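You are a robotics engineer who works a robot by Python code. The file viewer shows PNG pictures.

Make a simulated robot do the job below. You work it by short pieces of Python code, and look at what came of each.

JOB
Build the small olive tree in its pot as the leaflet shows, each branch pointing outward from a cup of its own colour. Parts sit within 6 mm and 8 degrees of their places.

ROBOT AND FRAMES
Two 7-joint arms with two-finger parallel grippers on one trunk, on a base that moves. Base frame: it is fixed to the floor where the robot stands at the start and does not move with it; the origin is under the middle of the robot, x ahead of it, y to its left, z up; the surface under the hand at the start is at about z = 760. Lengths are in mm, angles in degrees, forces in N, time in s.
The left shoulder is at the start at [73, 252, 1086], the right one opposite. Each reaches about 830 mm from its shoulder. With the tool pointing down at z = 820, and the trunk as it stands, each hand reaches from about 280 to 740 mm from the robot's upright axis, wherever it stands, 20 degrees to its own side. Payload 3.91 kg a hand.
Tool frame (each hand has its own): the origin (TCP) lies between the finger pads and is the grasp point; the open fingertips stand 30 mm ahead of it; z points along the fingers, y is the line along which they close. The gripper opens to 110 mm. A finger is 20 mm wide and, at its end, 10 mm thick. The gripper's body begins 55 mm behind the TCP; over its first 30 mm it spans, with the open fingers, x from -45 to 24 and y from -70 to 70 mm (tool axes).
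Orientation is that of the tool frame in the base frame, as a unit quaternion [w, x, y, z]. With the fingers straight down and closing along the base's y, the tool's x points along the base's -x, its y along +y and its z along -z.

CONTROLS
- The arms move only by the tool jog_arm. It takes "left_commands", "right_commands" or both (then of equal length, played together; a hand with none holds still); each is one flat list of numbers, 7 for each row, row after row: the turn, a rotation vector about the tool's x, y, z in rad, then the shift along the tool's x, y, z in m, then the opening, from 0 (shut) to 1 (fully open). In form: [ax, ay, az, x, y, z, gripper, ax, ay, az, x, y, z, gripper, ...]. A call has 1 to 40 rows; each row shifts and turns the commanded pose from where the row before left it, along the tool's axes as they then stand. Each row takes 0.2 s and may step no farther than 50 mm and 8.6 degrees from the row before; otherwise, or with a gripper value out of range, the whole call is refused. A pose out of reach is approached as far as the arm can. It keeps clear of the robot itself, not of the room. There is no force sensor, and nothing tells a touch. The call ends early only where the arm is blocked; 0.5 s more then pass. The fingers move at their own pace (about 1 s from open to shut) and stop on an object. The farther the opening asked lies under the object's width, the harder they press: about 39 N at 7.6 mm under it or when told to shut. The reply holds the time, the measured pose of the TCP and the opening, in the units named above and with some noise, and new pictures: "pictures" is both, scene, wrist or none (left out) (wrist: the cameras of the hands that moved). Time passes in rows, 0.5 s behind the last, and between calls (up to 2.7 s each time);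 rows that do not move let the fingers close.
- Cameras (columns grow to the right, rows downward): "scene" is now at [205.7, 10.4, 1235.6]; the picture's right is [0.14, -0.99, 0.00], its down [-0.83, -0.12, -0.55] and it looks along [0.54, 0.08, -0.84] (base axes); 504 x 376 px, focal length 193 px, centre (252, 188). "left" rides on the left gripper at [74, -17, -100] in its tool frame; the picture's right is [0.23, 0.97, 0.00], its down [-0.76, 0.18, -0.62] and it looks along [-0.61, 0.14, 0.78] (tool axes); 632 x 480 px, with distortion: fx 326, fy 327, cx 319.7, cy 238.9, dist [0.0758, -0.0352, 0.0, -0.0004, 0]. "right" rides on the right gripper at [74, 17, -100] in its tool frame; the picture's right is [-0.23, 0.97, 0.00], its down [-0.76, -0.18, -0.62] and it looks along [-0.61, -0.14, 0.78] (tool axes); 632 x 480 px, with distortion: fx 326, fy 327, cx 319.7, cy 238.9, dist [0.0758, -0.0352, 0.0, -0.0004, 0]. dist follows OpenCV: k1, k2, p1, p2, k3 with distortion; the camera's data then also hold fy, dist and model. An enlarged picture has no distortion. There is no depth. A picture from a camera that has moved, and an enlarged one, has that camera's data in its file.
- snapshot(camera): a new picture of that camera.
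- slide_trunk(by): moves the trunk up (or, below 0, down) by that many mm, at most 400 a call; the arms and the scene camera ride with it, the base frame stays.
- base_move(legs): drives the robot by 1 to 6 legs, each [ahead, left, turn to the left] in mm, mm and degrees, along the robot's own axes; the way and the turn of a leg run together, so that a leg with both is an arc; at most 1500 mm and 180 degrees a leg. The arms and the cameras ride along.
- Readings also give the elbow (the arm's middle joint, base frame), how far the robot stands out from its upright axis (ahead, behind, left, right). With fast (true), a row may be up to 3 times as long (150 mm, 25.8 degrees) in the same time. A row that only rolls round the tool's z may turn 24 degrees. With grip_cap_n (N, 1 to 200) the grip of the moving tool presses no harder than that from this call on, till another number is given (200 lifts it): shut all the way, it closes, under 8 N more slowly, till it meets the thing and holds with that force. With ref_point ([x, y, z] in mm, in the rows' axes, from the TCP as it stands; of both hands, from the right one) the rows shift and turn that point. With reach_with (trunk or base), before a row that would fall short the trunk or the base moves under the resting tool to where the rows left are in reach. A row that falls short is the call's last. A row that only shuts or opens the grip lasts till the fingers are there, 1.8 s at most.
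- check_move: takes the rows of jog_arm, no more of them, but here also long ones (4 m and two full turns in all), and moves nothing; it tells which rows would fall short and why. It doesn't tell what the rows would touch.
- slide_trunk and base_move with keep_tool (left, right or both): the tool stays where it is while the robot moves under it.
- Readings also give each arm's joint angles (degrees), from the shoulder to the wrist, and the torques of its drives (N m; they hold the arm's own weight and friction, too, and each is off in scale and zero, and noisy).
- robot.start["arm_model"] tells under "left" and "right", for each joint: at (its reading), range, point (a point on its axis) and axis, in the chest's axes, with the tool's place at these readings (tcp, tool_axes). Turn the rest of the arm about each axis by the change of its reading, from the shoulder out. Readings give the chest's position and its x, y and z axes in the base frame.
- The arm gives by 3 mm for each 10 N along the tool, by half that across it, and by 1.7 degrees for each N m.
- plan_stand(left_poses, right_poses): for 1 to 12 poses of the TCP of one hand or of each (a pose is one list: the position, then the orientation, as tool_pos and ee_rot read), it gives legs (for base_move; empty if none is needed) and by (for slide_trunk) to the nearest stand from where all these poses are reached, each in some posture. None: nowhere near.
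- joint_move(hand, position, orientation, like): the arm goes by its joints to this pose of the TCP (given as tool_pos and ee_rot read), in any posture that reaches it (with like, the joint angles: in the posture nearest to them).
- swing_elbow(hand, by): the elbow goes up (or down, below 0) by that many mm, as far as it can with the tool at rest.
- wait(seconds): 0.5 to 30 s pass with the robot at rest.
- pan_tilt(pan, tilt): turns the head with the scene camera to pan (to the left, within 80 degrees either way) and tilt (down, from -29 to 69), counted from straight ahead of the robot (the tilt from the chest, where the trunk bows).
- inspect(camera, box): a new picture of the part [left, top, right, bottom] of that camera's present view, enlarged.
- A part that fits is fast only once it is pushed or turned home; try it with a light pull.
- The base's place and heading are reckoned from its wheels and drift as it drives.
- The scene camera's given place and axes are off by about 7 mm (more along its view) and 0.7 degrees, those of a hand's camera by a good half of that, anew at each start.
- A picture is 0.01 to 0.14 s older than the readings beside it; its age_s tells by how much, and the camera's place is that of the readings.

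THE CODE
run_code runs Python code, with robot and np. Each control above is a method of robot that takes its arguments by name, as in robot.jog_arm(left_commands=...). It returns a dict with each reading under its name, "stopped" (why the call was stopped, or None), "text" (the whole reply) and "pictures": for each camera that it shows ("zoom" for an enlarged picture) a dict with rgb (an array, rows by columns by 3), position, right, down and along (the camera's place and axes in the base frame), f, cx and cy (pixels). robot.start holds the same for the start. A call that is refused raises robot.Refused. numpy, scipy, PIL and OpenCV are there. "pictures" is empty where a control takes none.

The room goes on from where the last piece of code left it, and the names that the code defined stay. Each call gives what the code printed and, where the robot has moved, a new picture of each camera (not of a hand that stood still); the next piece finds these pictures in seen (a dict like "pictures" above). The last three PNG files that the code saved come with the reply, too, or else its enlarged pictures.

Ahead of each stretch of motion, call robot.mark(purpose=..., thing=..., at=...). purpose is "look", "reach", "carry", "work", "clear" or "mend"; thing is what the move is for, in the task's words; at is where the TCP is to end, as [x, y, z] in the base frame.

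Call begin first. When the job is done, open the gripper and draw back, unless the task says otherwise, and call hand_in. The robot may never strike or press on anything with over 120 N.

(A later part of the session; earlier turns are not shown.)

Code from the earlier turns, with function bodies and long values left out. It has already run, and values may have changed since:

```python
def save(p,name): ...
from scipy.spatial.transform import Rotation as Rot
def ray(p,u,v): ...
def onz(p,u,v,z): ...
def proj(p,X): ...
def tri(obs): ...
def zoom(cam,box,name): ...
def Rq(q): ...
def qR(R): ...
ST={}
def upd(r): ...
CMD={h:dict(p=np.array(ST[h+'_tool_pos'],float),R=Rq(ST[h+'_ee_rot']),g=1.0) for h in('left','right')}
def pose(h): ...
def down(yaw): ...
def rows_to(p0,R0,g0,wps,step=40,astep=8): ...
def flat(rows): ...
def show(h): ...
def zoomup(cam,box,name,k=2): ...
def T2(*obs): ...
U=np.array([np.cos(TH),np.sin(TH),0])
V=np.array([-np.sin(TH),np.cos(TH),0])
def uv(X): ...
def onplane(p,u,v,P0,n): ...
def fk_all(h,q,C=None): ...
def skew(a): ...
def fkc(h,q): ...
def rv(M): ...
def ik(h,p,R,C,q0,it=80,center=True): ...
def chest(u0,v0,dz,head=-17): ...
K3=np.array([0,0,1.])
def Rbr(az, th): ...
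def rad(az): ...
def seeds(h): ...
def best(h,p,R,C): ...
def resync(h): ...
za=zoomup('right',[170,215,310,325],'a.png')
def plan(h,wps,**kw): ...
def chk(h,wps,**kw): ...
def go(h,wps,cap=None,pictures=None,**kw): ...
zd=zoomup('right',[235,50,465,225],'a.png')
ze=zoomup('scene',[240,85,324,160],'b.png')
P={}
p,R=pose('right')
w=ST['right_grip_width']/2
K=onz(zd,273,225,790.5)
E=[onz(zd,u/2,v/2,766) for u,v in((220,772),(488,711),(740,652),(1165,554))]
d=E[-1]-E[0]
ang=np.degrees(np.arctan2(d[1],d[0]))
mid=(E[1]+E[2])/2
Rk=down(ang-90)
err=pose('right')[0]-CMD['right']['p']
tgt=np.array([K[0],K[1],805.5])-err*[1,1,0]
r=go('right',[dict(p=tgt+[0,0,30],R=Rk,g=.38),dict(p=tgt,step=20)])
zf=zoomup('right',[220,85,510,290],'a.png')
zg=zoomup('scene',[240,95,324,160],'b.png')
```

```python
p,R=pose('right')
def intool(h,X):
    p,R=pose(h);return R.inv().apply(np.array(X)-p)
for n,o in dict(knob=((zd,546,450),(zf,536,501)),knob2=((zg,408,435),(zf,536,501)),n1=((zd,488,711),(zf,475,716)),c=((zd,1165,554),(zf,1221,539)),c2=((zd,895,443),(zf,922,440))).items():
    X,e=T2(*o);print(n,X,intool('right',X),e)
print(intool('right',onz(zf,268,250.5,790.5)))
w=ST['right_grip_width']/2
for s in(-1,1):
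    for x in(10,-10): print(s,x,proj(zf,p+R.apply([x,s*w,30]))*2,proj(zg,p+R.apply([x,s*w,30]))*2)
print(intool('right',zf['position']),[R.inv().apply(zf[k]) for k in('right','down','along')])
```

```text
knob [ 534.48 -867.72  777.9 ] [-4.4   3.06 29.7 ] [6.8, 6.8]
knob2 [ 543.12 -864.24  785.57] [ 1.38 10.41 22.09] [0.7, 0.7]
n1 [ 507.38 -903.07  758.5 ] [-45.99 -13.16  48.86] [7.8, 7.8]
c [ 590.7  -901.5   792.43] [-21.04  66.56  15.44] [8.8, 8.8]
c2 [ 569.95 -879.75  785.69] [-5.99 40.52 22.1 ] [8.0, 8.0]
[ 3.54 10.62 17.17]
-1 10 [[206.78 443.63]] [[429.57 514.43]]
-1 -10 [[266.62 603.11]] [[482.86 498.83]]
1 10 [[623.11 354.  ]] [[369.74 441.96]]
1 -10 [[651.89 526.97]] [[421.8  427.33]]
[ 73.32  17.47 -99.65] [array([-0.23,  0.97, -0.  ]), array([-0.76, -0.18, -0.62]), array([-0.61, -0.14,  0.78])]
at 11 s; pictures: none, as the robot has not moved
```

```python
def O(p,u,v,z): return onz(p,u/2,v/2,z)
print('corner',O(ze,616,641,766),O(zg,612,578,766))
print('knob',O(ze,441,511,790),O(zg,408,435,790))
print('bar',O(ze,608,567,760),O(zg,633,522,760))
print('plate',O(ze,862,606,778),O(zg,928,569,778))
print('wrist bar',O(zd,492,845,778),O(zf,352,872,778))
print('wrist corner',O(zd,1165,554,766),O(zf,1221,539,766))
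print(ST['robot x, y, heading'],ST['right_tool_pos'],ST['right_ee_rot'])
print(zd['position'],zf['position'],zd['f'],zf['f'],zd['cx'],zd['cy'],zf['cx'],zf['cy'])
print(r['text'])
```

```text
corner [ 446.05 -876.79  766.  ] [ 463.09 -880.5   766.  ]
knob [ 523.61 -858.1   790.  ] [ 538.91 -858.76  790.  ]
bar [ 481.92 -913.53  760.  ] [ 482.58 -913.86  760.  ]
plate [ 391.43 -949.26  778.  ] [ 391.68 -948.27  778.  ]
wrist bar [ 495.54 -909.03  778.  ] [ 496.49 -905.62  778.  ]
wrist corner [ 586.11 -921.5   766.  ] [ 604.87 -919.37  766.  ]
[-73.9, -339.2, -0.6] [532.6, -862.7, 807.6] [0.001, 0.8, 0.6, 0.003]
[ 560.7 -795.7  981. ] [ 569.3 -797.4  907.6] 905.0 722.5 233.7 514.3 219.0 350.5
t: 11.5
left_tool_pos: [329.5, 15.9, 1102.0]
left_ee_rot: [0.0, 0.005, 1.0, 0.0]
left_grip_width: 110.1
left_joint angles: [19.3, 123.1, 30.9, 113.9, 126.2, -90.8, 36.6]
left_joint torques: [9.06, 9.39, 5.26, -4.56, 0.13, -0.07, -0.08]
left_elbow: [69.5, 181.0, 1272.6]
right_tool_pos: [532.6, -862.7, 807.6]
right_ee_rot: [0.001, 0.8, 0.6, 0.003]
right_grip_width: 42.2
right_joint angles: [110.6, 49.9, -88.1, 49.6, -91.0, 80.9, -74.7]
right_joint torques: [17.4, 2.79, 5.55, -1.26, 0.11, 0.56, 0.17]
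right_elbow: [227.5, -828.0, 1043.6]
right joints allow a turn about the tool's z of: [240.0, -90.0]
trunk travel left (down, up): [-350.0, 164.0]
robot x, y, heading: [-73.9, -339.2, -0.6]
stands out: [672.0, 306.0, 603.0, 573.0]
chest position: [-17.1, -338.6, 1096.0]
chest axes: [[0.8589, -0.0087, -0.5121], [0.0103, 0.9999, 0.0003], [0.5121, -0.0055, 0.8589]]
head pan, tilt: [-40.0, 51.9]
at 11 s; pictures: none, as the robot has not moved
```

```python
p,R=pose('right')
c=CMD['right']
robot.mark(purpose='reach',thing='far pebble half',at=list(map(float,p+R.apply([2,10,1.5]))))
r=go('right',[dict(p=c['p']+R.apply([2,10,1.5]),g=.2,n=3),dict(g=0)])
print(r['text'])
zh=zoomup('right',[220,85,510,290],'a.png')
```

```text
right pos [ 542.1 -863.1  804.4] err [-0.26  1.34  0.34] rot err [-0.3   0.21 -0.26] grip 20.5 J [110.6, 46.5, -88.2, 43.4, -91.1, 81.1, -77.3]
t: 12.9
left_tool_pos: [328.5, 17.7, 1103.9]
left_ee_rot: [0.0, 0.005, 1.0, 0.0]
left_grip_width: 110.1
left_joint angles: [19.3, 123.1, 30.9, 113.9, 126.2, -90.8, 36.6]
left_joint torques: [8.38, 9.11, 5.33, -4.22, 0.1, 0.03, -0.06]
left_elbow: [69.5, 181.0, 1272.6]
right_tool_pos: [542.1, -863.1, 804.4]
right_ee_rot: [0.001, 0.801, 0.599, -0.003]
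right_grip_width: 20.5
right_joint angles: [110.6, 46.5, -88.2, 43.4, -91.1, 81.1, -77.3]
right_joint torques: [19.65, 3.05, 5.61, -1.14, -0.02, -0.07, 0.18]
right_elbow: [242.3, -812.8, 1043.0]
right joints allow a turn about the tool's z of: [250.0, -90.0]
trunk travel left (down, up): [-350.0, 164.0]
robot x, y, heading: [-74.0, -339.2, -0.6]
stands out: [682.0, 306.0, 603.0, 569.0]
chest position: [-16.9, -337.2, 1095.9]
chest axes: [[0.8592, -0.0089, -0.5116], [0.0104, 0.9999, 0.0], [0.5116, -0.0053, 0.8592]]
head pan, tilt: [-40.0, 51.9]
at 13 s; pictures: scene, right, a.png
```

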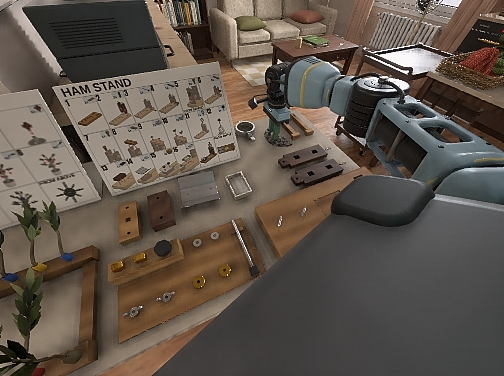

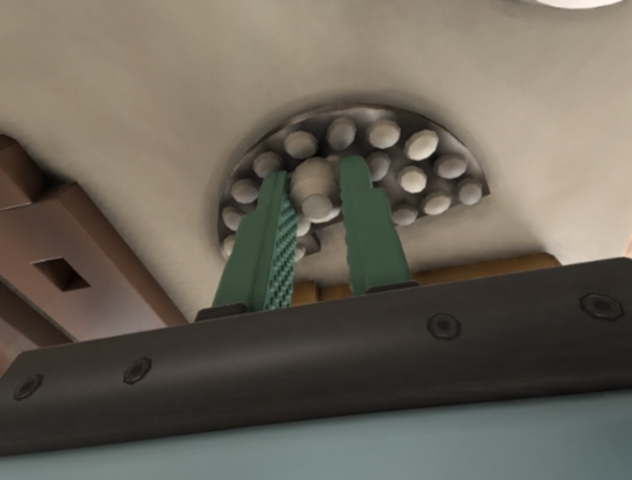

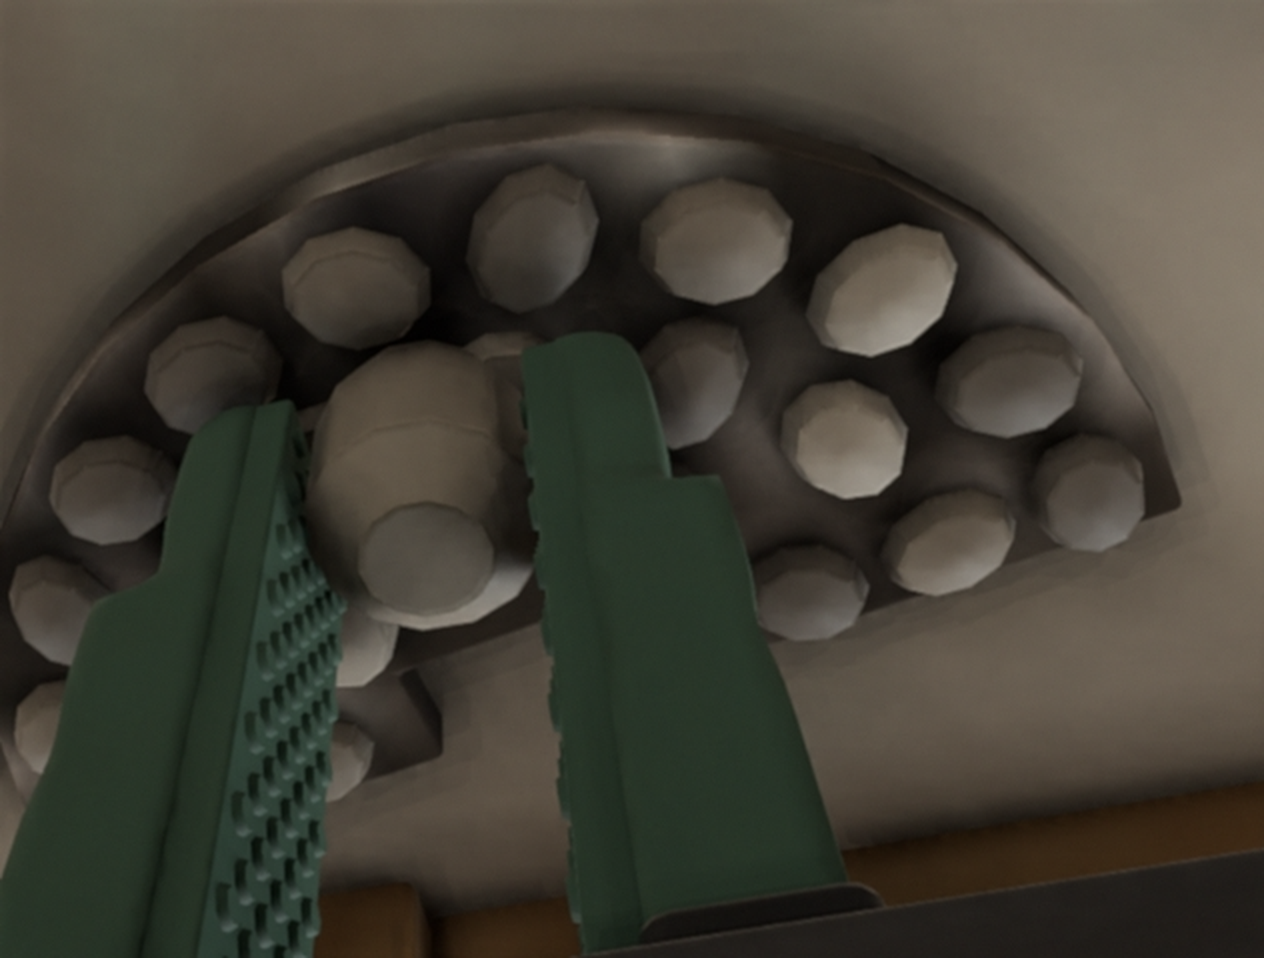

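```python
GR=dict(p=pose('right')[0],R=pose('right')[1],z=zh)
def chest(u0,v0,dz,head=-17):
    Rz=Rot.from_euler('z',head,degrees=True).as_matrix()
    b=30.4-0.073*dz
    return (u0*U+v0*V+Rz@np.array([55.7-0.27*dz,0,1101.8+dz]),Rz@Rot.from_euler('y',b,degrees=True).as_matrix())
def Rtilt(az,th):
    # fingers point down and toward azimuth az by th; camera on the near (lower) side
    return down(az)*Rot.from_euler('y',-th,degrees=True)
print(Rtilt(0,30).apply([0,0,1]))
def rep(h,p,R,C):
    o=best(h,p,R,C);return (f'{o[0][2]:.0f} {np.round(o[0][0]).astype(int)}' if o else 'none')
for (u0,v0,dz) in [(50,420,0),(50,420,60)]:
    C=chest(u0,v0,dz);print('stand',u0,v0,dz)
    print('peb R',rep('right',447*U+517*V+K3*890,down(-22),C))
    print('peb L',rep('left',365*U+440*V+K3*805,down(-17),C))
    for v in(495,655,415,575):
        R=Rtilt(-17,30);print(v,rep('left',745*U+v*V+K3*848-R.apply([0,0,20]),R,C))
    for z in (907,1117,1160):
        print('tree',z,rep('left',489*U+517*V+K3*z-R.apply([0,0,20]),R,C))
for (u0,v0,dz) in [(50,420,60),(50,220,60)]:
    C=chest(u0,v0,dz);print('stand',u0,v0,dz)
    for u,v,th in((343,270,22),(343,163,22),(343,110,22),(343,4,22),(343,57,0),(548,246,0),(548,140,0),(548,-20,0)):
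        R=Rbr(-17,th);p=u*U+v*V+K3*822-R.apply([0,0,22]);print(u,v,'L',rep('left',p,R,C),'R',rep('right',p,R,C))
```

```text
[ 0.5   0.   -0.87]
stand 50 420 0
peb R 21 [119  -2 -90  95  88 -90 102]
peb L 19 [ 109   16  -99  125 -106   86  -70]
495 36 [ 108   16  -81   73 -128   76 -121]
655 36 [ 100   36  -69   82 -128   75 -135]
415 26 [ 111    3  -85   62 -127   74 -118]
575 35 [ 104   26  -75   80 -129   76 -127]
tree 907 9 [ 127   32  -97  135 -118   91  -76]
tree 1117 18 [151  32 -81 121 -85  97 -90]
tree 1160 15 [154  30 -79 115 -81 100 -94]
stand 50 420 60
peb R 21 [104  -2 -90  91  78 -90  98]
peb L 26 [  93   18  -98  118 -116   87  -77]
495 33 [ 100   13  -83   64 -131   68 -123]
655 42 [ 83  28 -55  74  40 -73  36]
415 22 [ 102   -1  -88   51 -128   66 -121]
575 40 [ 87  20 -60  71  37 -75  43]
tree 907 14 [102  32 -89 130  47 -96  95]
tree 1117 19 [142  32 -88 125 -93  92 -87]
tree 1160 21 [146  32 -85 121 -88  94 -91]
stand 50 420 60
343 270 L 12 [ 95 -11 -92  80 -89  88  91] R 21 [ 95  41 -92 123  90 -88 -98]
343 163 L none R 18 [  87   60  -84  126   88  -93 -114]
343 110 L none R 19 [  80   68  -75  125   87  -94 -123]
343 4 L none R 24 [ 84  81 -80 118 -91  91  37]
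343 57 L none R 6 [  40   85  -39  138   68  -77 -127]
548 246 L none R 32 [ 101   37  -90   99 -103   83   62]
548 140 L none R 33 [  97   51  -85  100 -103   82   50]
548 -20 L none R 35 [  93   65  -79   91 -100   80   25]
stand 50 220 60
343 270 L 29 [ 97  23 -94 114 -89  86  91] R 29 [ 97   6 -94 100  92 -86 -86]
343 163 L 28 [ 96   5 -93  99 -88  87  94] R 29 [ 97  25 -94 115  91 -86 -90]
343 110 L 19 [ 95  -4 -92  89 -89  88  93] R 24 [ 96  34 -93 120  90 -87 -94]
343 4 L none R 18 [  91   53  -88  126   88  -91 -107]
343 57 L 9 [ 95 -14 -95  91  70 -91 -74] R 4 [ 91  46 -92 140  64 -90 -86]
548 246 L 28 [  99   15  -87   86 -106   87   71] R 29 [ 102    6  -92   78 -103   84   73]
548 140 L 19 [ 100   -4  -88   68 -106   86   72] R 33 [ 104   23  -94   92 -102   82   70]
548 -20 L none R 32 [  99   46  -87  100 -104   83   55]
at 13 s; pictures: none, as the robot has not moved
```

```python
c=CMD['right'];B=np.array([-74,-339.2,0])
robot.mark(purpose='carry',thing='far pebble half',at=list(map(float,447*U+517*V+K3*895)))
wps=[dict(p=c['p']+[0,0,15],step=15),dict(p=c['p']+[-10,5,70],step=30),dict(p=c['p']+[-70,90,170],R=down(-85)),dict(p=B+[420,-170,1020],R=down(-3))]
chk('right',wps)
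r=go('right',wps)
zi=zoomup('right',[200,85,510,290],'a.png')
```

```text
18 rows: every row is in reach
right pos [ 346.  -510.4 1019.6] err [ 0.  -1.2 -0.4] rot err [-0.   -0.11 -0.09] grip 20.5 J [130.7, 42.5, -78.6, 118.7, -74.7, 102.2, -98.9]
at 17 s; pictures: scene, right, a.png
```

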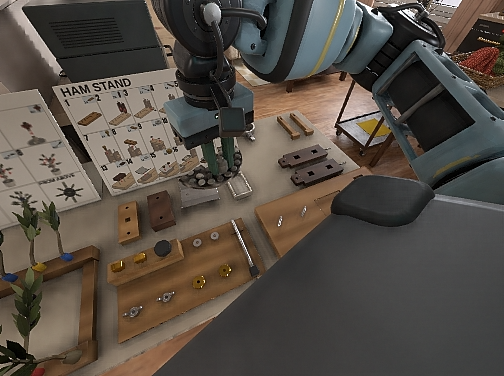

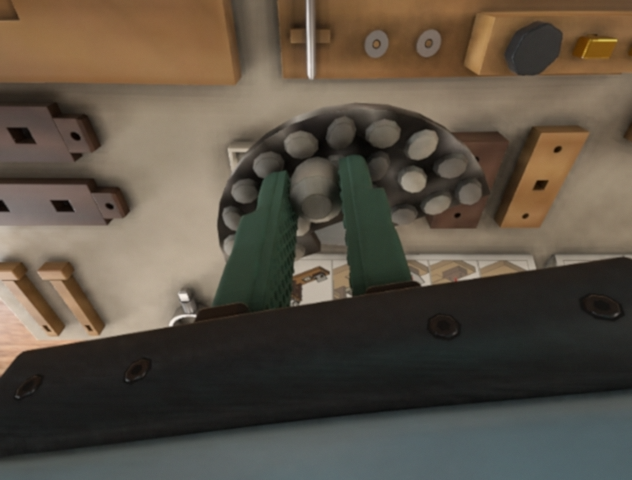

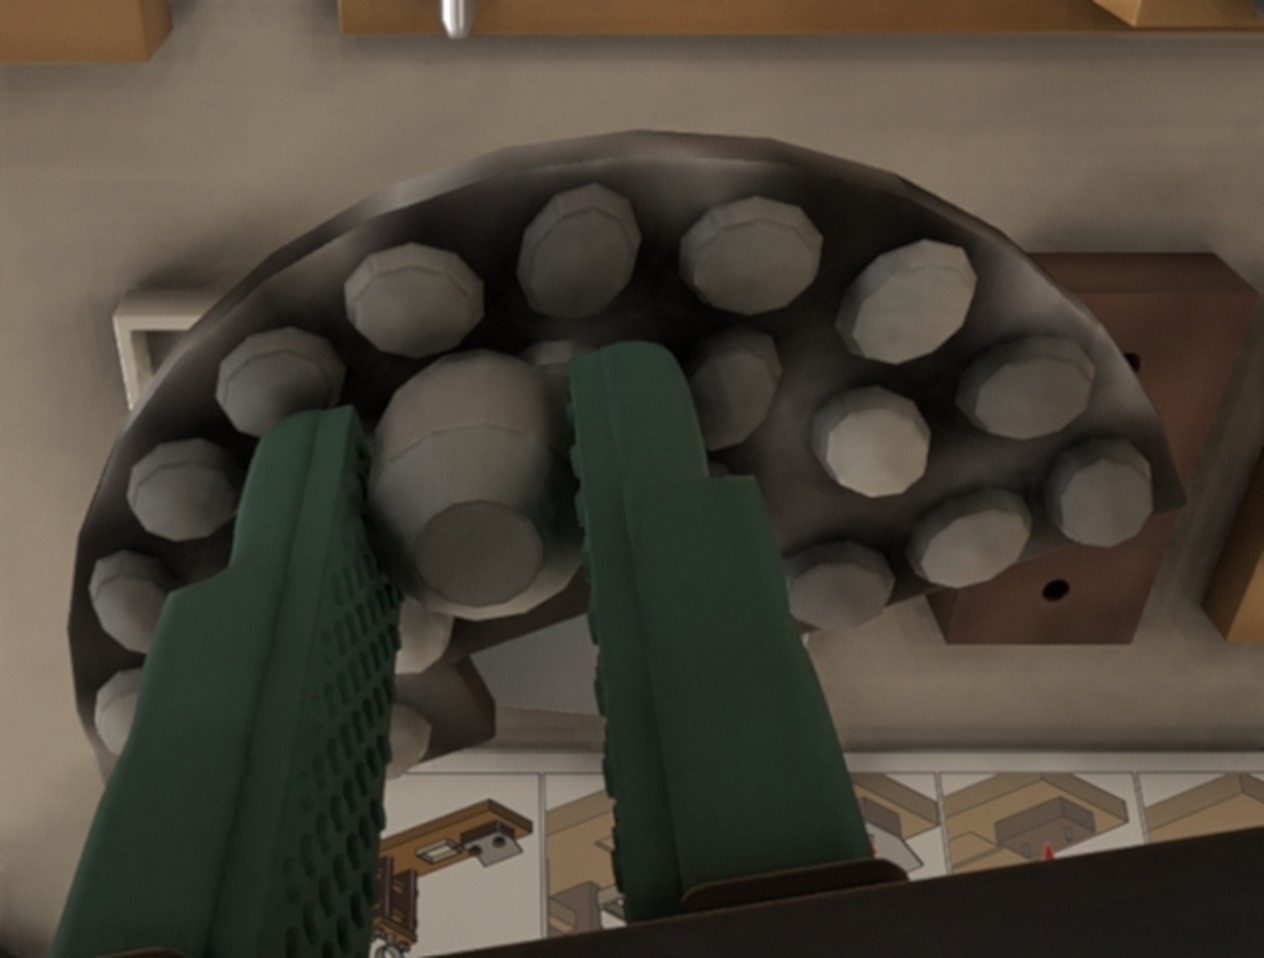

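```python
def leg_to(u0,v0,head):
    x,y,h0=ST['robot x, y, heading'];d=(u0*U+v0*V)[:2]-[x,y];th=np.radians(head-h0)
    a=-(np.radians(h0)+th/2);k=np.sinc(th/2/np.pi)
    return [float((np.cos(a)*d[0]-np.sin(a)*d[1])/k),float((np.sin(a)*d[0]+np.cos(a)*d[1])/k),float(head-h0)]
L=leg_to(45,375,-17);print(L)
robot.mark(purpose='carry',thing='far pebble half',at=list(map(float,447*U+517*V+K3*895)))
upd(robot.pan_tilt(pan=10,tilt=55))
r=upd(robot.base_move(legs=[L]));print(r['text'])
for h in CMD: resync(h)
print(uv(np.array(ST['robot x, y, heading'])))
```

```text
[119.65463891701285, 713.8088941287172, -16.4]
t: 25.6
left_tool_pos: [645.0, 570.6, 1102.7]
left_ee_rot: [0.0, 0.153, 0.988, 0.001]
left_grip_width: 110.1
left_joint angles: [19.2, 122.9, 31.2, 113.9, 126.1, -91.0, 36.7]
left_joint torques: [8.67, 9.51, 5.22, -4.15, 0.06, -0.02, -0.04]
left_elbow: [446.8, 802.1, 1270.5]
right_tool_pos: [506.6, 61.5, 1019.5]
right_ee_rot: [-0.001, 0.175, 0.985, -0.001]
right_grip_width: 20.5
right_joint angles: [130.7, 42.5, -78.5, 118.6, -74.6, 102.3, -99.0]
right_joint torques: [15.63, 0.05, 8.03, -2.89, -0.04, -0.02, 0.17]
right_elbow: [337.3, -186.1, 1135.8]
trunk travel left (down, up): [-349.0, 165.0]
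robot x, y, heading: [154.7, 349.9, -17.6]
stands out: [467.0, 306.0, 603.0, 524.0]
chest position: [210.3, 332.3, 1096.1]
chest axes: [[0.8188, -0.26, -0.5118], [0.3029, 0.953, 0.0004], [0.4876, -0.1553, 0.8591]]
head pan, tilt: [10.1, 55.0]
[ 45.64 379.84 -17.6 ]
at 26 s; pictures: scene, right, left
```

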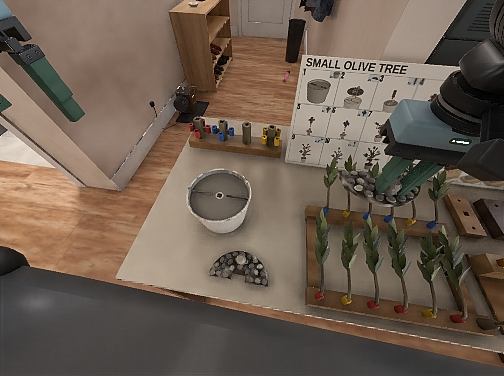

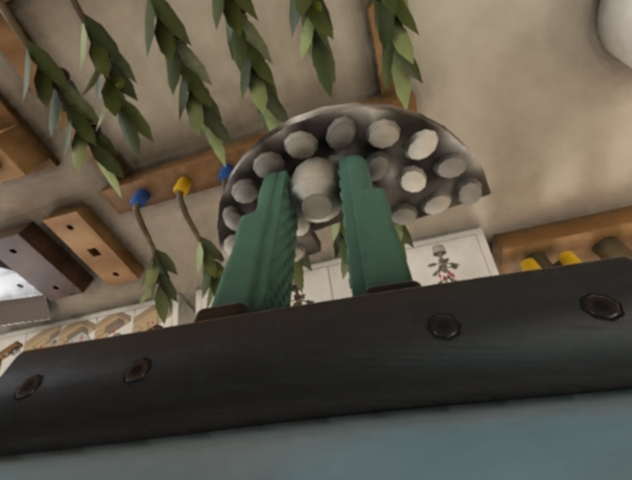

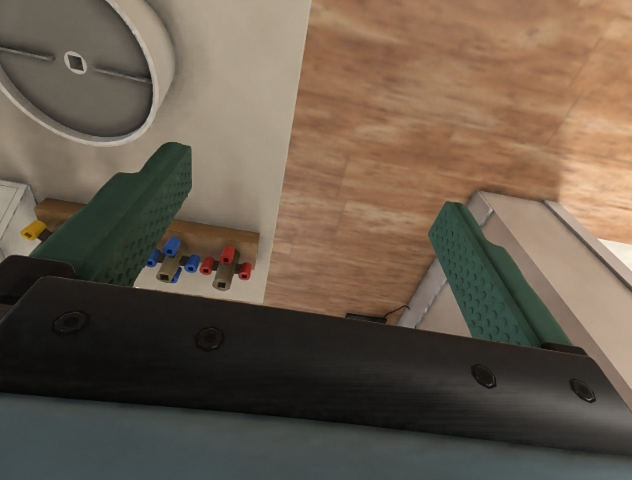

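```python
S4=dict(seen)
s_pot=zoomup('scene',[177,163,261,237],'a.png')
l_pot=zoomup('left',[0,0,200,152],'b.png')
s_peb=zoomup('scene',[198,232,282,295],'c.png')
```

```text
at 26 s; pictures: a.png, b.png, c.png
```

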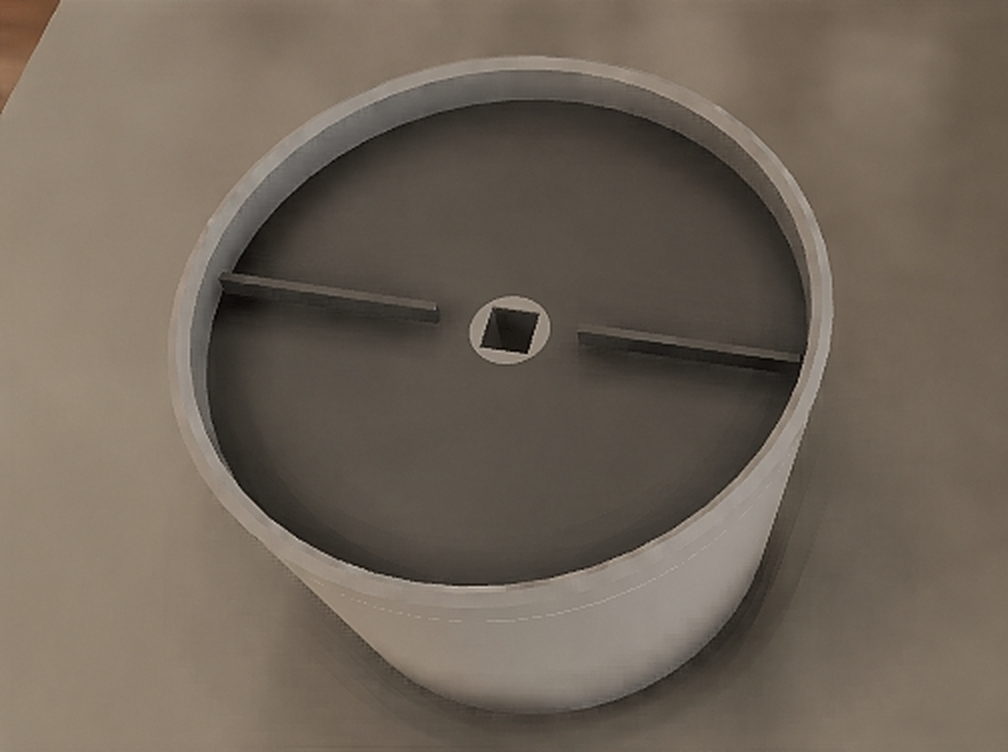

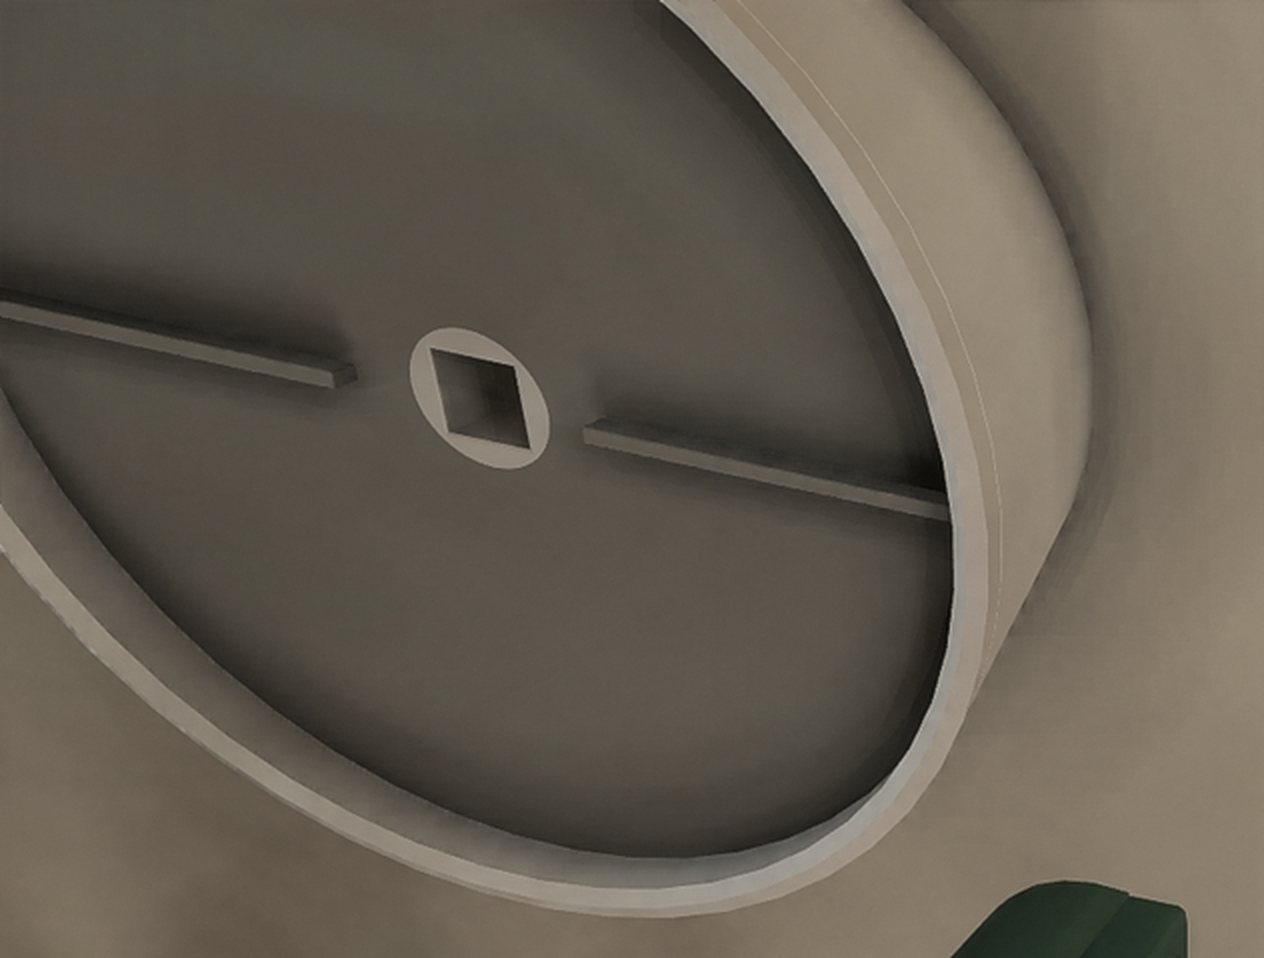

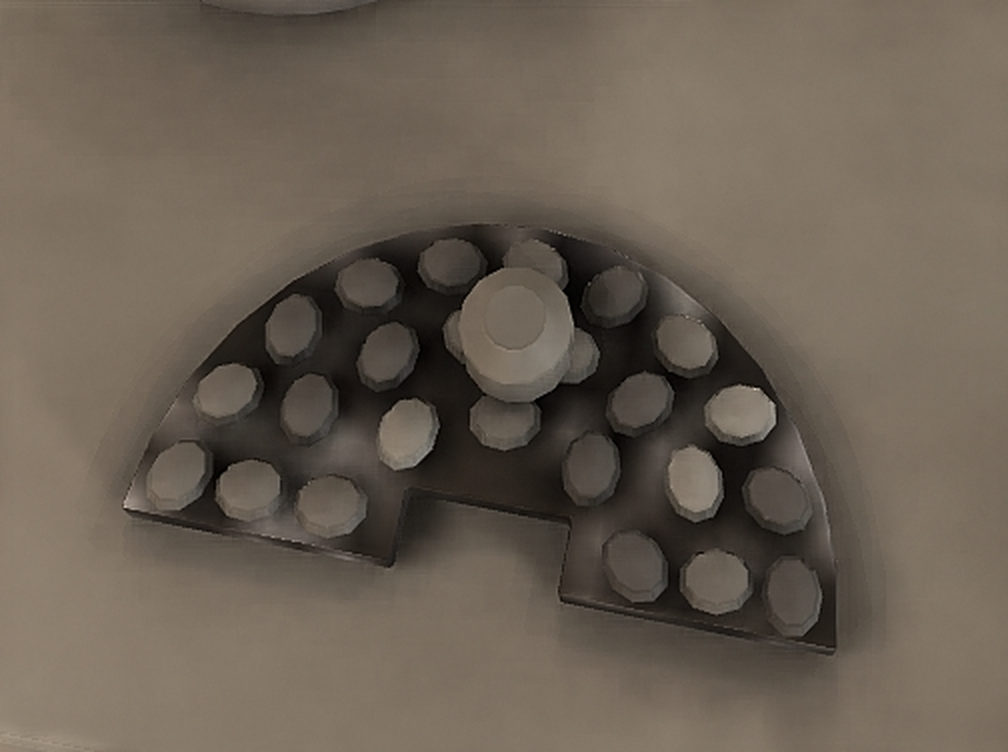

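```python
s_tr=zoomup('scene',[185,100,289,165],'a.png')
l_tr=zoomup('left',[140,215,280,320],'b.png')
s_rack=zoomup('scene',[300,190,400,315],'c.png')
```

```text
at 26 s; pictures: a.png, b.png, c.png
```

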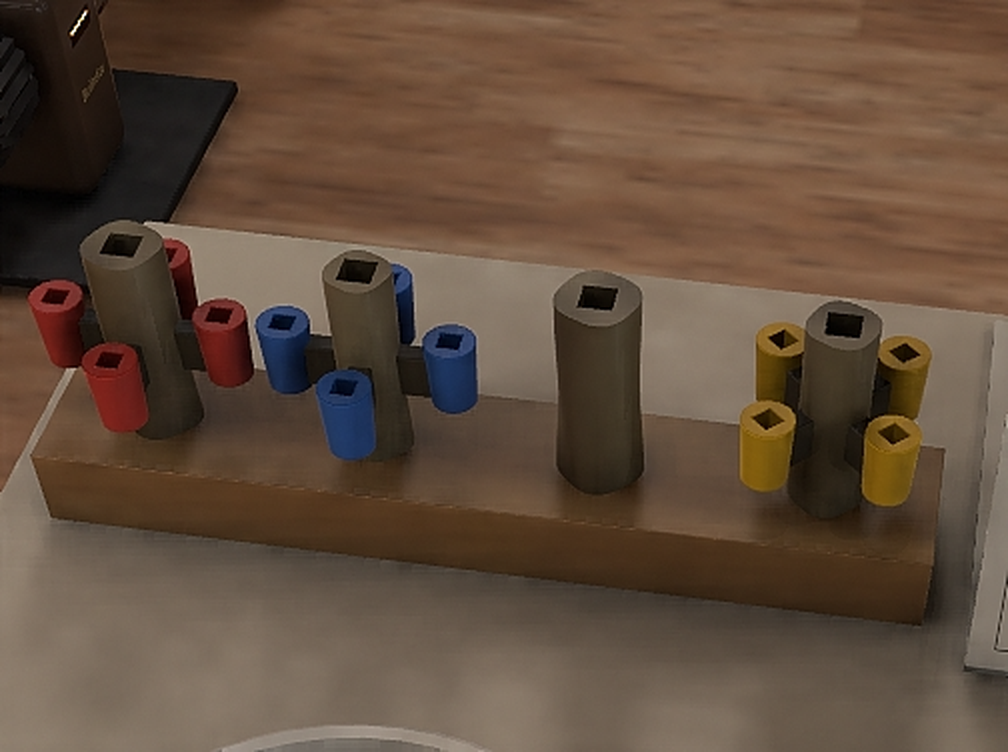

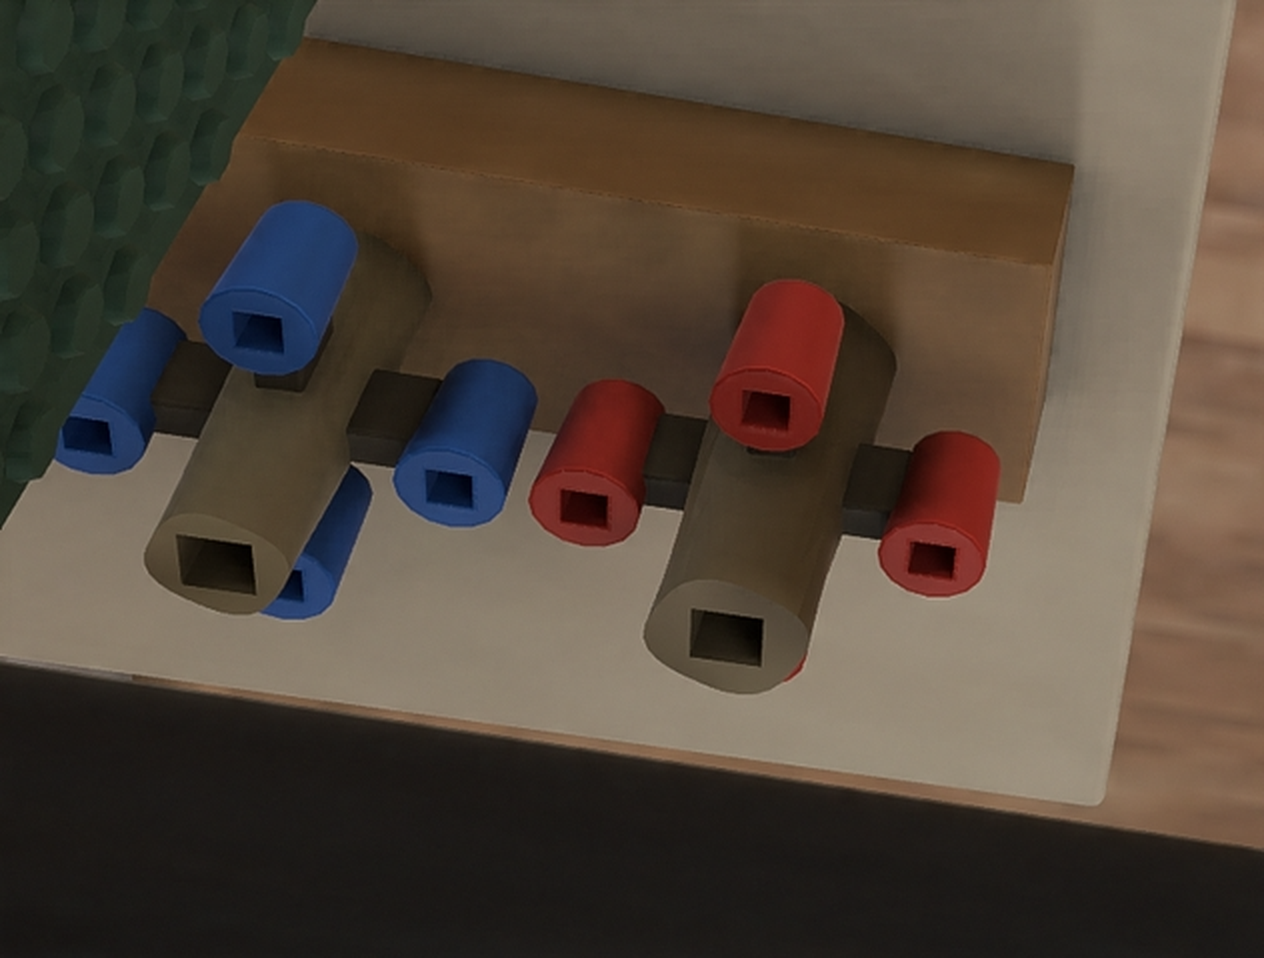

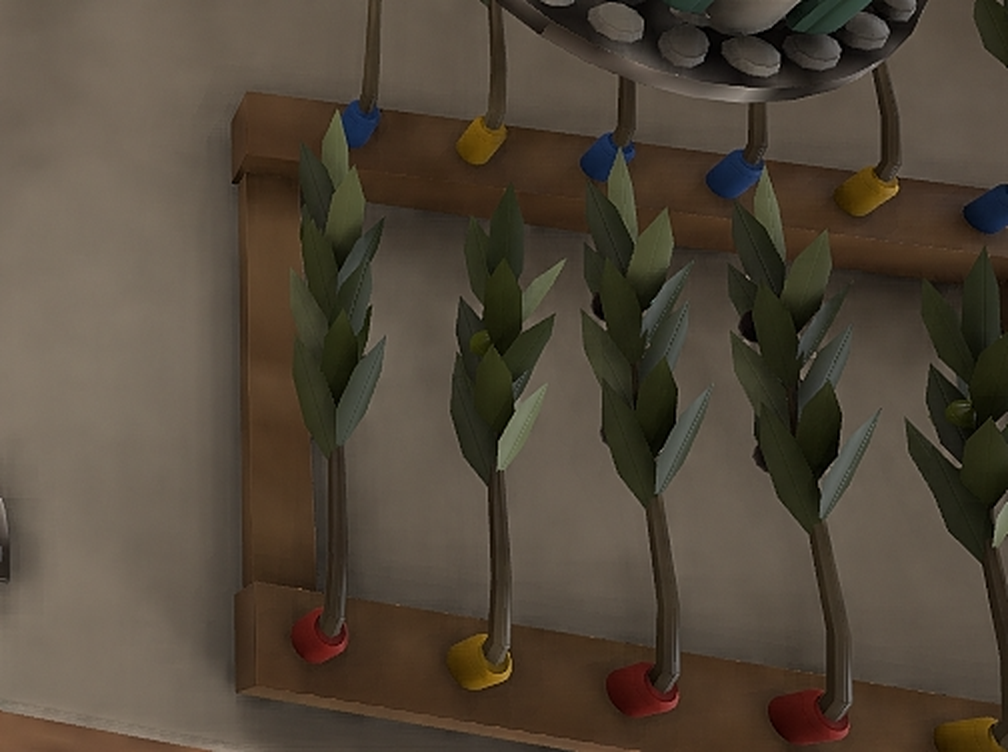

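```python
for i in range(4):
    r=robot.inspect(camera='left',box=[20,10,130,110]);p=r['pictures']['zoom'];print(p['position'],np.round(p['along'],4).tolist(),np.round(p['right'],4).tolist(),p['f'],p['cx'],p['cy'],[k for k in r if k not in('pictures','text')])
r=robot.snapshot(camera='left');print(r.keys(),r['text'],{k:v for k,v in r['pictures']['left'].items() if k!='rgb'})
sp=[(492,307),(539,313),(529,354),(481,346)]   # far-left, far-right, near-right, near-left
lp=[(530,448),(449,432),(430,349),(514,367)]
Hs=[T2((s_pot,*a),(l_pot,*b)) for a,b in zip(sp,lp)]
for X,e in Hs: print(X,uv(X),e)
for n,o in dict(red=((s_tr,121,245),(l_tr,726,637)),blue=((s_tr,357,271),(l_tr,217,564)),rl=((s_tr,56,297),(l_tr,931,559)),rn=((s_tr,110,359),(l_tr,766,410)),rr=((s_tr,220,315),(l_tr,584,509)),bl=((s_tr,282,322),(l_tr,449,488)),bn=((s_tr,344,387),(l_tr,258,331)),br=((s_tr,450,341),(l_tr,86,437)),
   c0=((s_tr,50,518),(l_tr,1073,166)),c1=((s_tr,32,456),(l_tr,1050,265)),tc=((s_tr,147,221),(l_tr,1103,803))).items():
    X,e=T2(*o);print(n,X,uv(X),e)
```

```text
[ 569.8  575.2 1203.9] [0.622, -0.0481, -0.7816] [0.0787, 0.9969, 0.0012] 1619.8 1484.9 1092.2 ['stopped', '4.97 times; it has an f, cx and cy of its own']
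[ 569.8  575.2 1203.9] [0.622, -0.0481, -0.7816] [0.0787, 0.9969, 0.0012] 1619.8 1484.9 1092.2 ['stopped', '4.97 times; it has an f, cx and cy of its own']
[ 569.8  575.2 1203.9] [0.622, -0.0481, -0.7816] [0.0787, 0.9969, 0.0012] 1619.8 1484.9 1092.2 ['stopped', '4.97 times; it has an f, cx and cy of its own']
[ 569.8  575.2 1203.9] [0.622, -0.0481, -0.7816] [0.0787, 0.9969, 0.0012] 1619.8 1484.9 1092.2 ['stopped', '4.97 times; it has an f, cx and cy of its own']
dict_keys(['stopped', 'text', 'taken', 'pictures']) taken {'position': array([ 569.8,  575.2, 1203.9]), 'right': array([0.08, 1.  , 0.  ]), 'down': array([ 0.78, -0.06,  0.62]), 'along': array([ 0.62, -0.05, -0.78]), 'f': 326.0, 'cx': 319.7, 'cy': 238.9, 'fy': 327.0, 'dist': array([ 0.08, -0.04,  0.  , -0.  ,  0.  ]), 'model': 'radial', 'age_s': 0.042}
[626.33 345.92 849.24] [497.83 513.93 849.24] [2.9, 2.9]
[623.16 334.91 849.33] [498.01 502.47 849.33] [3.0, 3.0]
[612.2  337.78 848.88] [486.7  502.01 848.88] [2.9, 2.9]
[615.64 348.9  848.98] [486.73 513.65 848.98] [2.7, 2.7]
red [916.59 401.16 858.43] [759.25 651.62 858.43] [3.6, 3.6]
blue [893.06 324.17 858.35] [759.26 571.11 858.35] [3.9, 3.9]
rl [925.42 428.97 834.01] [759.56 680.8  834.01] [3.5, 3.5]
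rn [889.25 409.45 834.13] [730.69 651.55 834.13] [3.3, 3.3]
rr [908.53 373.09 834.08] [759.75 622.42 834.08] [3.8, 3.8]
bl [901.41 352.16 834.56] [759.06 600.32 834.56] [3.8, 3.8]
bn [865.04 332.58 834.42] [730.   570.96 834.42] [3.7, 3.7]
br [884.63 296.26 834.54] [759.36 541.96 834.54] [4.3, 4.3]
c0 [898.42 448.51 759.75] [728.04 691.58 759.75] [3.6, 3.6]
c1 [899.86 447.89 787.43] [729.59 691.41 787.43] [3.3, 3.3]
tc [1081.83  418.63  755.22] [912.16 716.63 755.22] [3.3, 3.3]
at 26 s; pictures: 068_zoom.png, 069_zoom.png, 070_zoom.png
```

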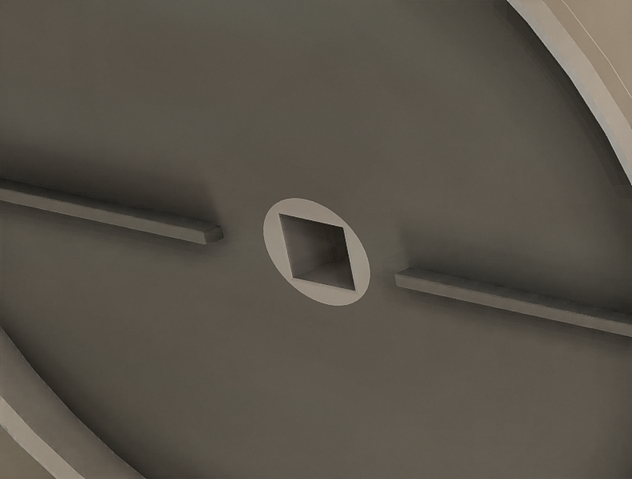

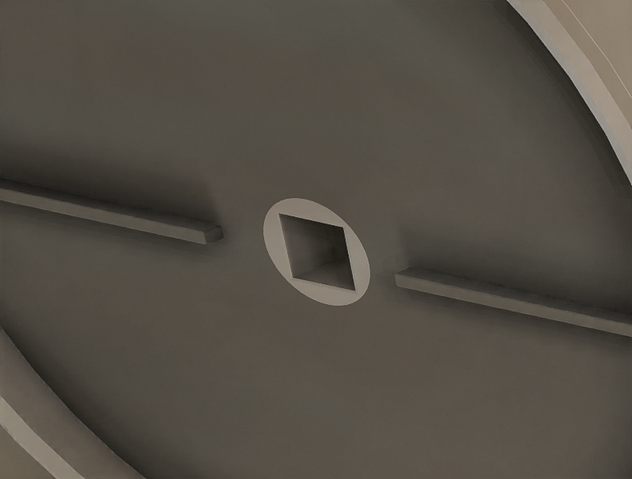

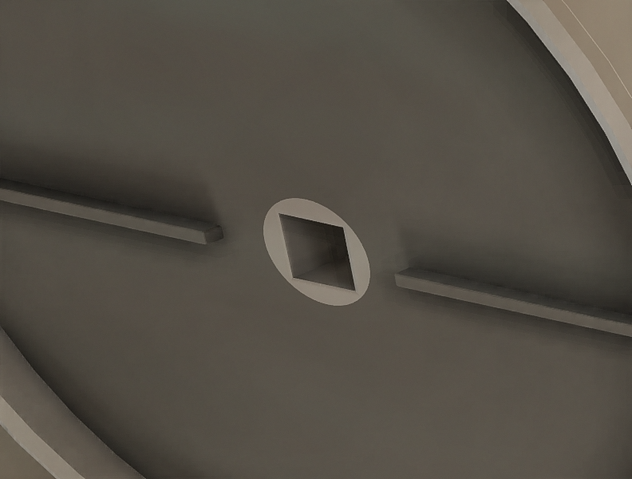

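```python
def circ(P):
    P=np.array(P)[:,:2];A=np.c_[2*P,np.ones(len(P))];s=np.linalg.lstsq(A,(P**2).sum(1),rcond=None)[0];r=np.sqrt(s[2]+s[0]**2+s[1]**2)
    return s[:2],r,np.round(np.linalg.norm(P-s[:2],axis=1)-r,1)
def az(d): return float(np.degrees(np.arctan2(d[1],d[0])))
# half on the table (scene)
E=[O(s_peb,u,v,766) for u,v in((123,508),(391,562),(560,595),(837,649),(409,488),(571,518))]
print('edge len',np.linalg.norm(E[0]-E[3]),'dir',az(E[0]-E[3]),'notch',np.linalg.norm(E[1]-E[2]),np.linalg.norm(E[1]-E[4]),'mid',(E[0]+E[3])/2)
print(circ([O(s_peb,u,v,766) for u,v in((123,508),(170,405),(240,322),(380,240),(500,224),(620,250),(760,365),(822,490),(837,649))]),'knob',O(s_peb,514,317,791))
# pot (scene)
print('floor',circ([O(s_pot,u,v,849) for u,v in((208,370),(240,265),(320,172),(430,115),(540,100),(660,122),(760,195),(803,280))]),O(s_pot,510,330,849))
for z in(858,861,864): print(z,'rim in',circ([O(s_pot,u,v,z) for u,v in((191,360),(230,235),(330,127),(530,70),(700,115),(800,225),(816,320),(770,450),(650,548),(490,585),(340,555),(230,475))]))
print('rib',az(O(s_pot,225,276,855)-O(s_pot,798,358,855)),az(O(l_pot,945,512,855)-O(l_pot,2,310,855)),O(l_pot,481,398,849),'rib w',np.linalg.norm(O(l_pot,584,429,855)-O(l_pot,587,443,855)))
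# held half in the camera-based tool frame
def tl(X): return GR['R'].inv().apply(np.array(X)-GR['p'])
Eh=[tl(O(zh,u,v,766)) for u,v in((1181,505),(442,752),(400,674),(870,610))];print(Eh,az(Eh[0]-Eh[1]))
print(circ([tl(O(zh,u,v,766)) for u,v in((1181,505),(1145,405),(975,225),(865,170),(660,140),(440,160),(290,205),(105,345),(20,480))]),tl(O(zh,425,560,791)))
print(tl(zh['position']))
```

```text
edge len 136.55205074271456 dir 72.2849229931612 notch 32.3056769682897 13.212991130953025 mid [440.39 321.13 766.  ]
(array([437.99, 321.94]), np.float64(68.39351615099011), array([-0.1,  0.2,  0.1, -0.1, -0.2,  0.2, -0.1,  0.1, -0. ])) knob [479.71 308.58 791.  ]
floor (array([616.47, 342.94]), np.float64(69.84574826459578), array([ 0.3, -0.4, -0. ,  0.3, -0.2,  0.2, -0.1, -0. ])) [616.4  343.24 849.  ]
858 rim in (array([617.22, 342.46]), np.float64(71.35270296489645), array([ 0.7, -0.5,  0.7, -0.1, -0.7, -0.2,  0.1,  1. ,  0.5, -0.7, -1.2,  0.4]))
861 rim in (array([615.17, 342.12]), np.float64(70.78835255915713), array([ 0.7, -0.5,  0.7, -0.1, -0.7, -0.2,  0.1,  1. ,  0.5, -0.7, -1.2,  0.4]))
864 rim in (array([613.13, 341.78]), np.float64(70.22400215342526), array([ 0.7, -0.5,  0.7, -0.1, -0.7, -0.2,  0.1,  1. ,  0.5, -0.7, -1.2,  0.4]))
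rib 72.89489829600413 73.42716004818494 [621.49 339.65 849.  ] rib w 1.954159048395804
[array([-25.03,  78.38,  38.39]), array([-41.45,  -8.81,  38.67]), array([-28.27, -10.95,  38.59]), array([-31.58,  44.43,  38.5 ])] 79.33510477480569
(array([-41.84,   8.28]), np.float64(72.09927611028958), array([-0. , -0. ,  0.1,  0.3, -0.5, -0.4,  0.5,  0.2, -0.2])) [ 2.57 -0.42 13.39]
[ 73.13  16.86 -99.37]
at 26 s; pictures: none, as the robot has not moved
```

```python
POT=np.array([619.3,341.9,849.0]);RIB=73.1
Rp=down(RIB-100.7)
hc=np.array([-38.5,8.2,0])
t=POT-Rp.apply(hc);t[2]=922;print(t)
robot.mark(purpose='carry',thing='far pebble half',at=[float(t[0]),float(t[1]),893])
wps=[dict(p=t+[-15,-70,65],R=Rp),dict(p=t+[0,-12,25],step=30),dict(p=t,step=14)]
chk('right',wps)
r=go('right',wps)
a1=zoomup('scene',[172,150,272,240],'a.png')
a2=zoomup('left',[0,0,220,165],'b.png')
a3=zoomup('right',[180,30,520,290],'c.png')
```

```text
[581.38 352.47 922.  ]
11 rows: every row is in reach
right pos [581.3 354.5 922.6] err [-0.08  2.03  0.6 ] rot err [-0.11  0.03 -0.17] grip 20.3 J [124.0, -7.9, -89.7, 86.6, -86.5, 90.1, -75.5]
at 28 s; pictures: scene, right, a.png, b.png, c.png
```

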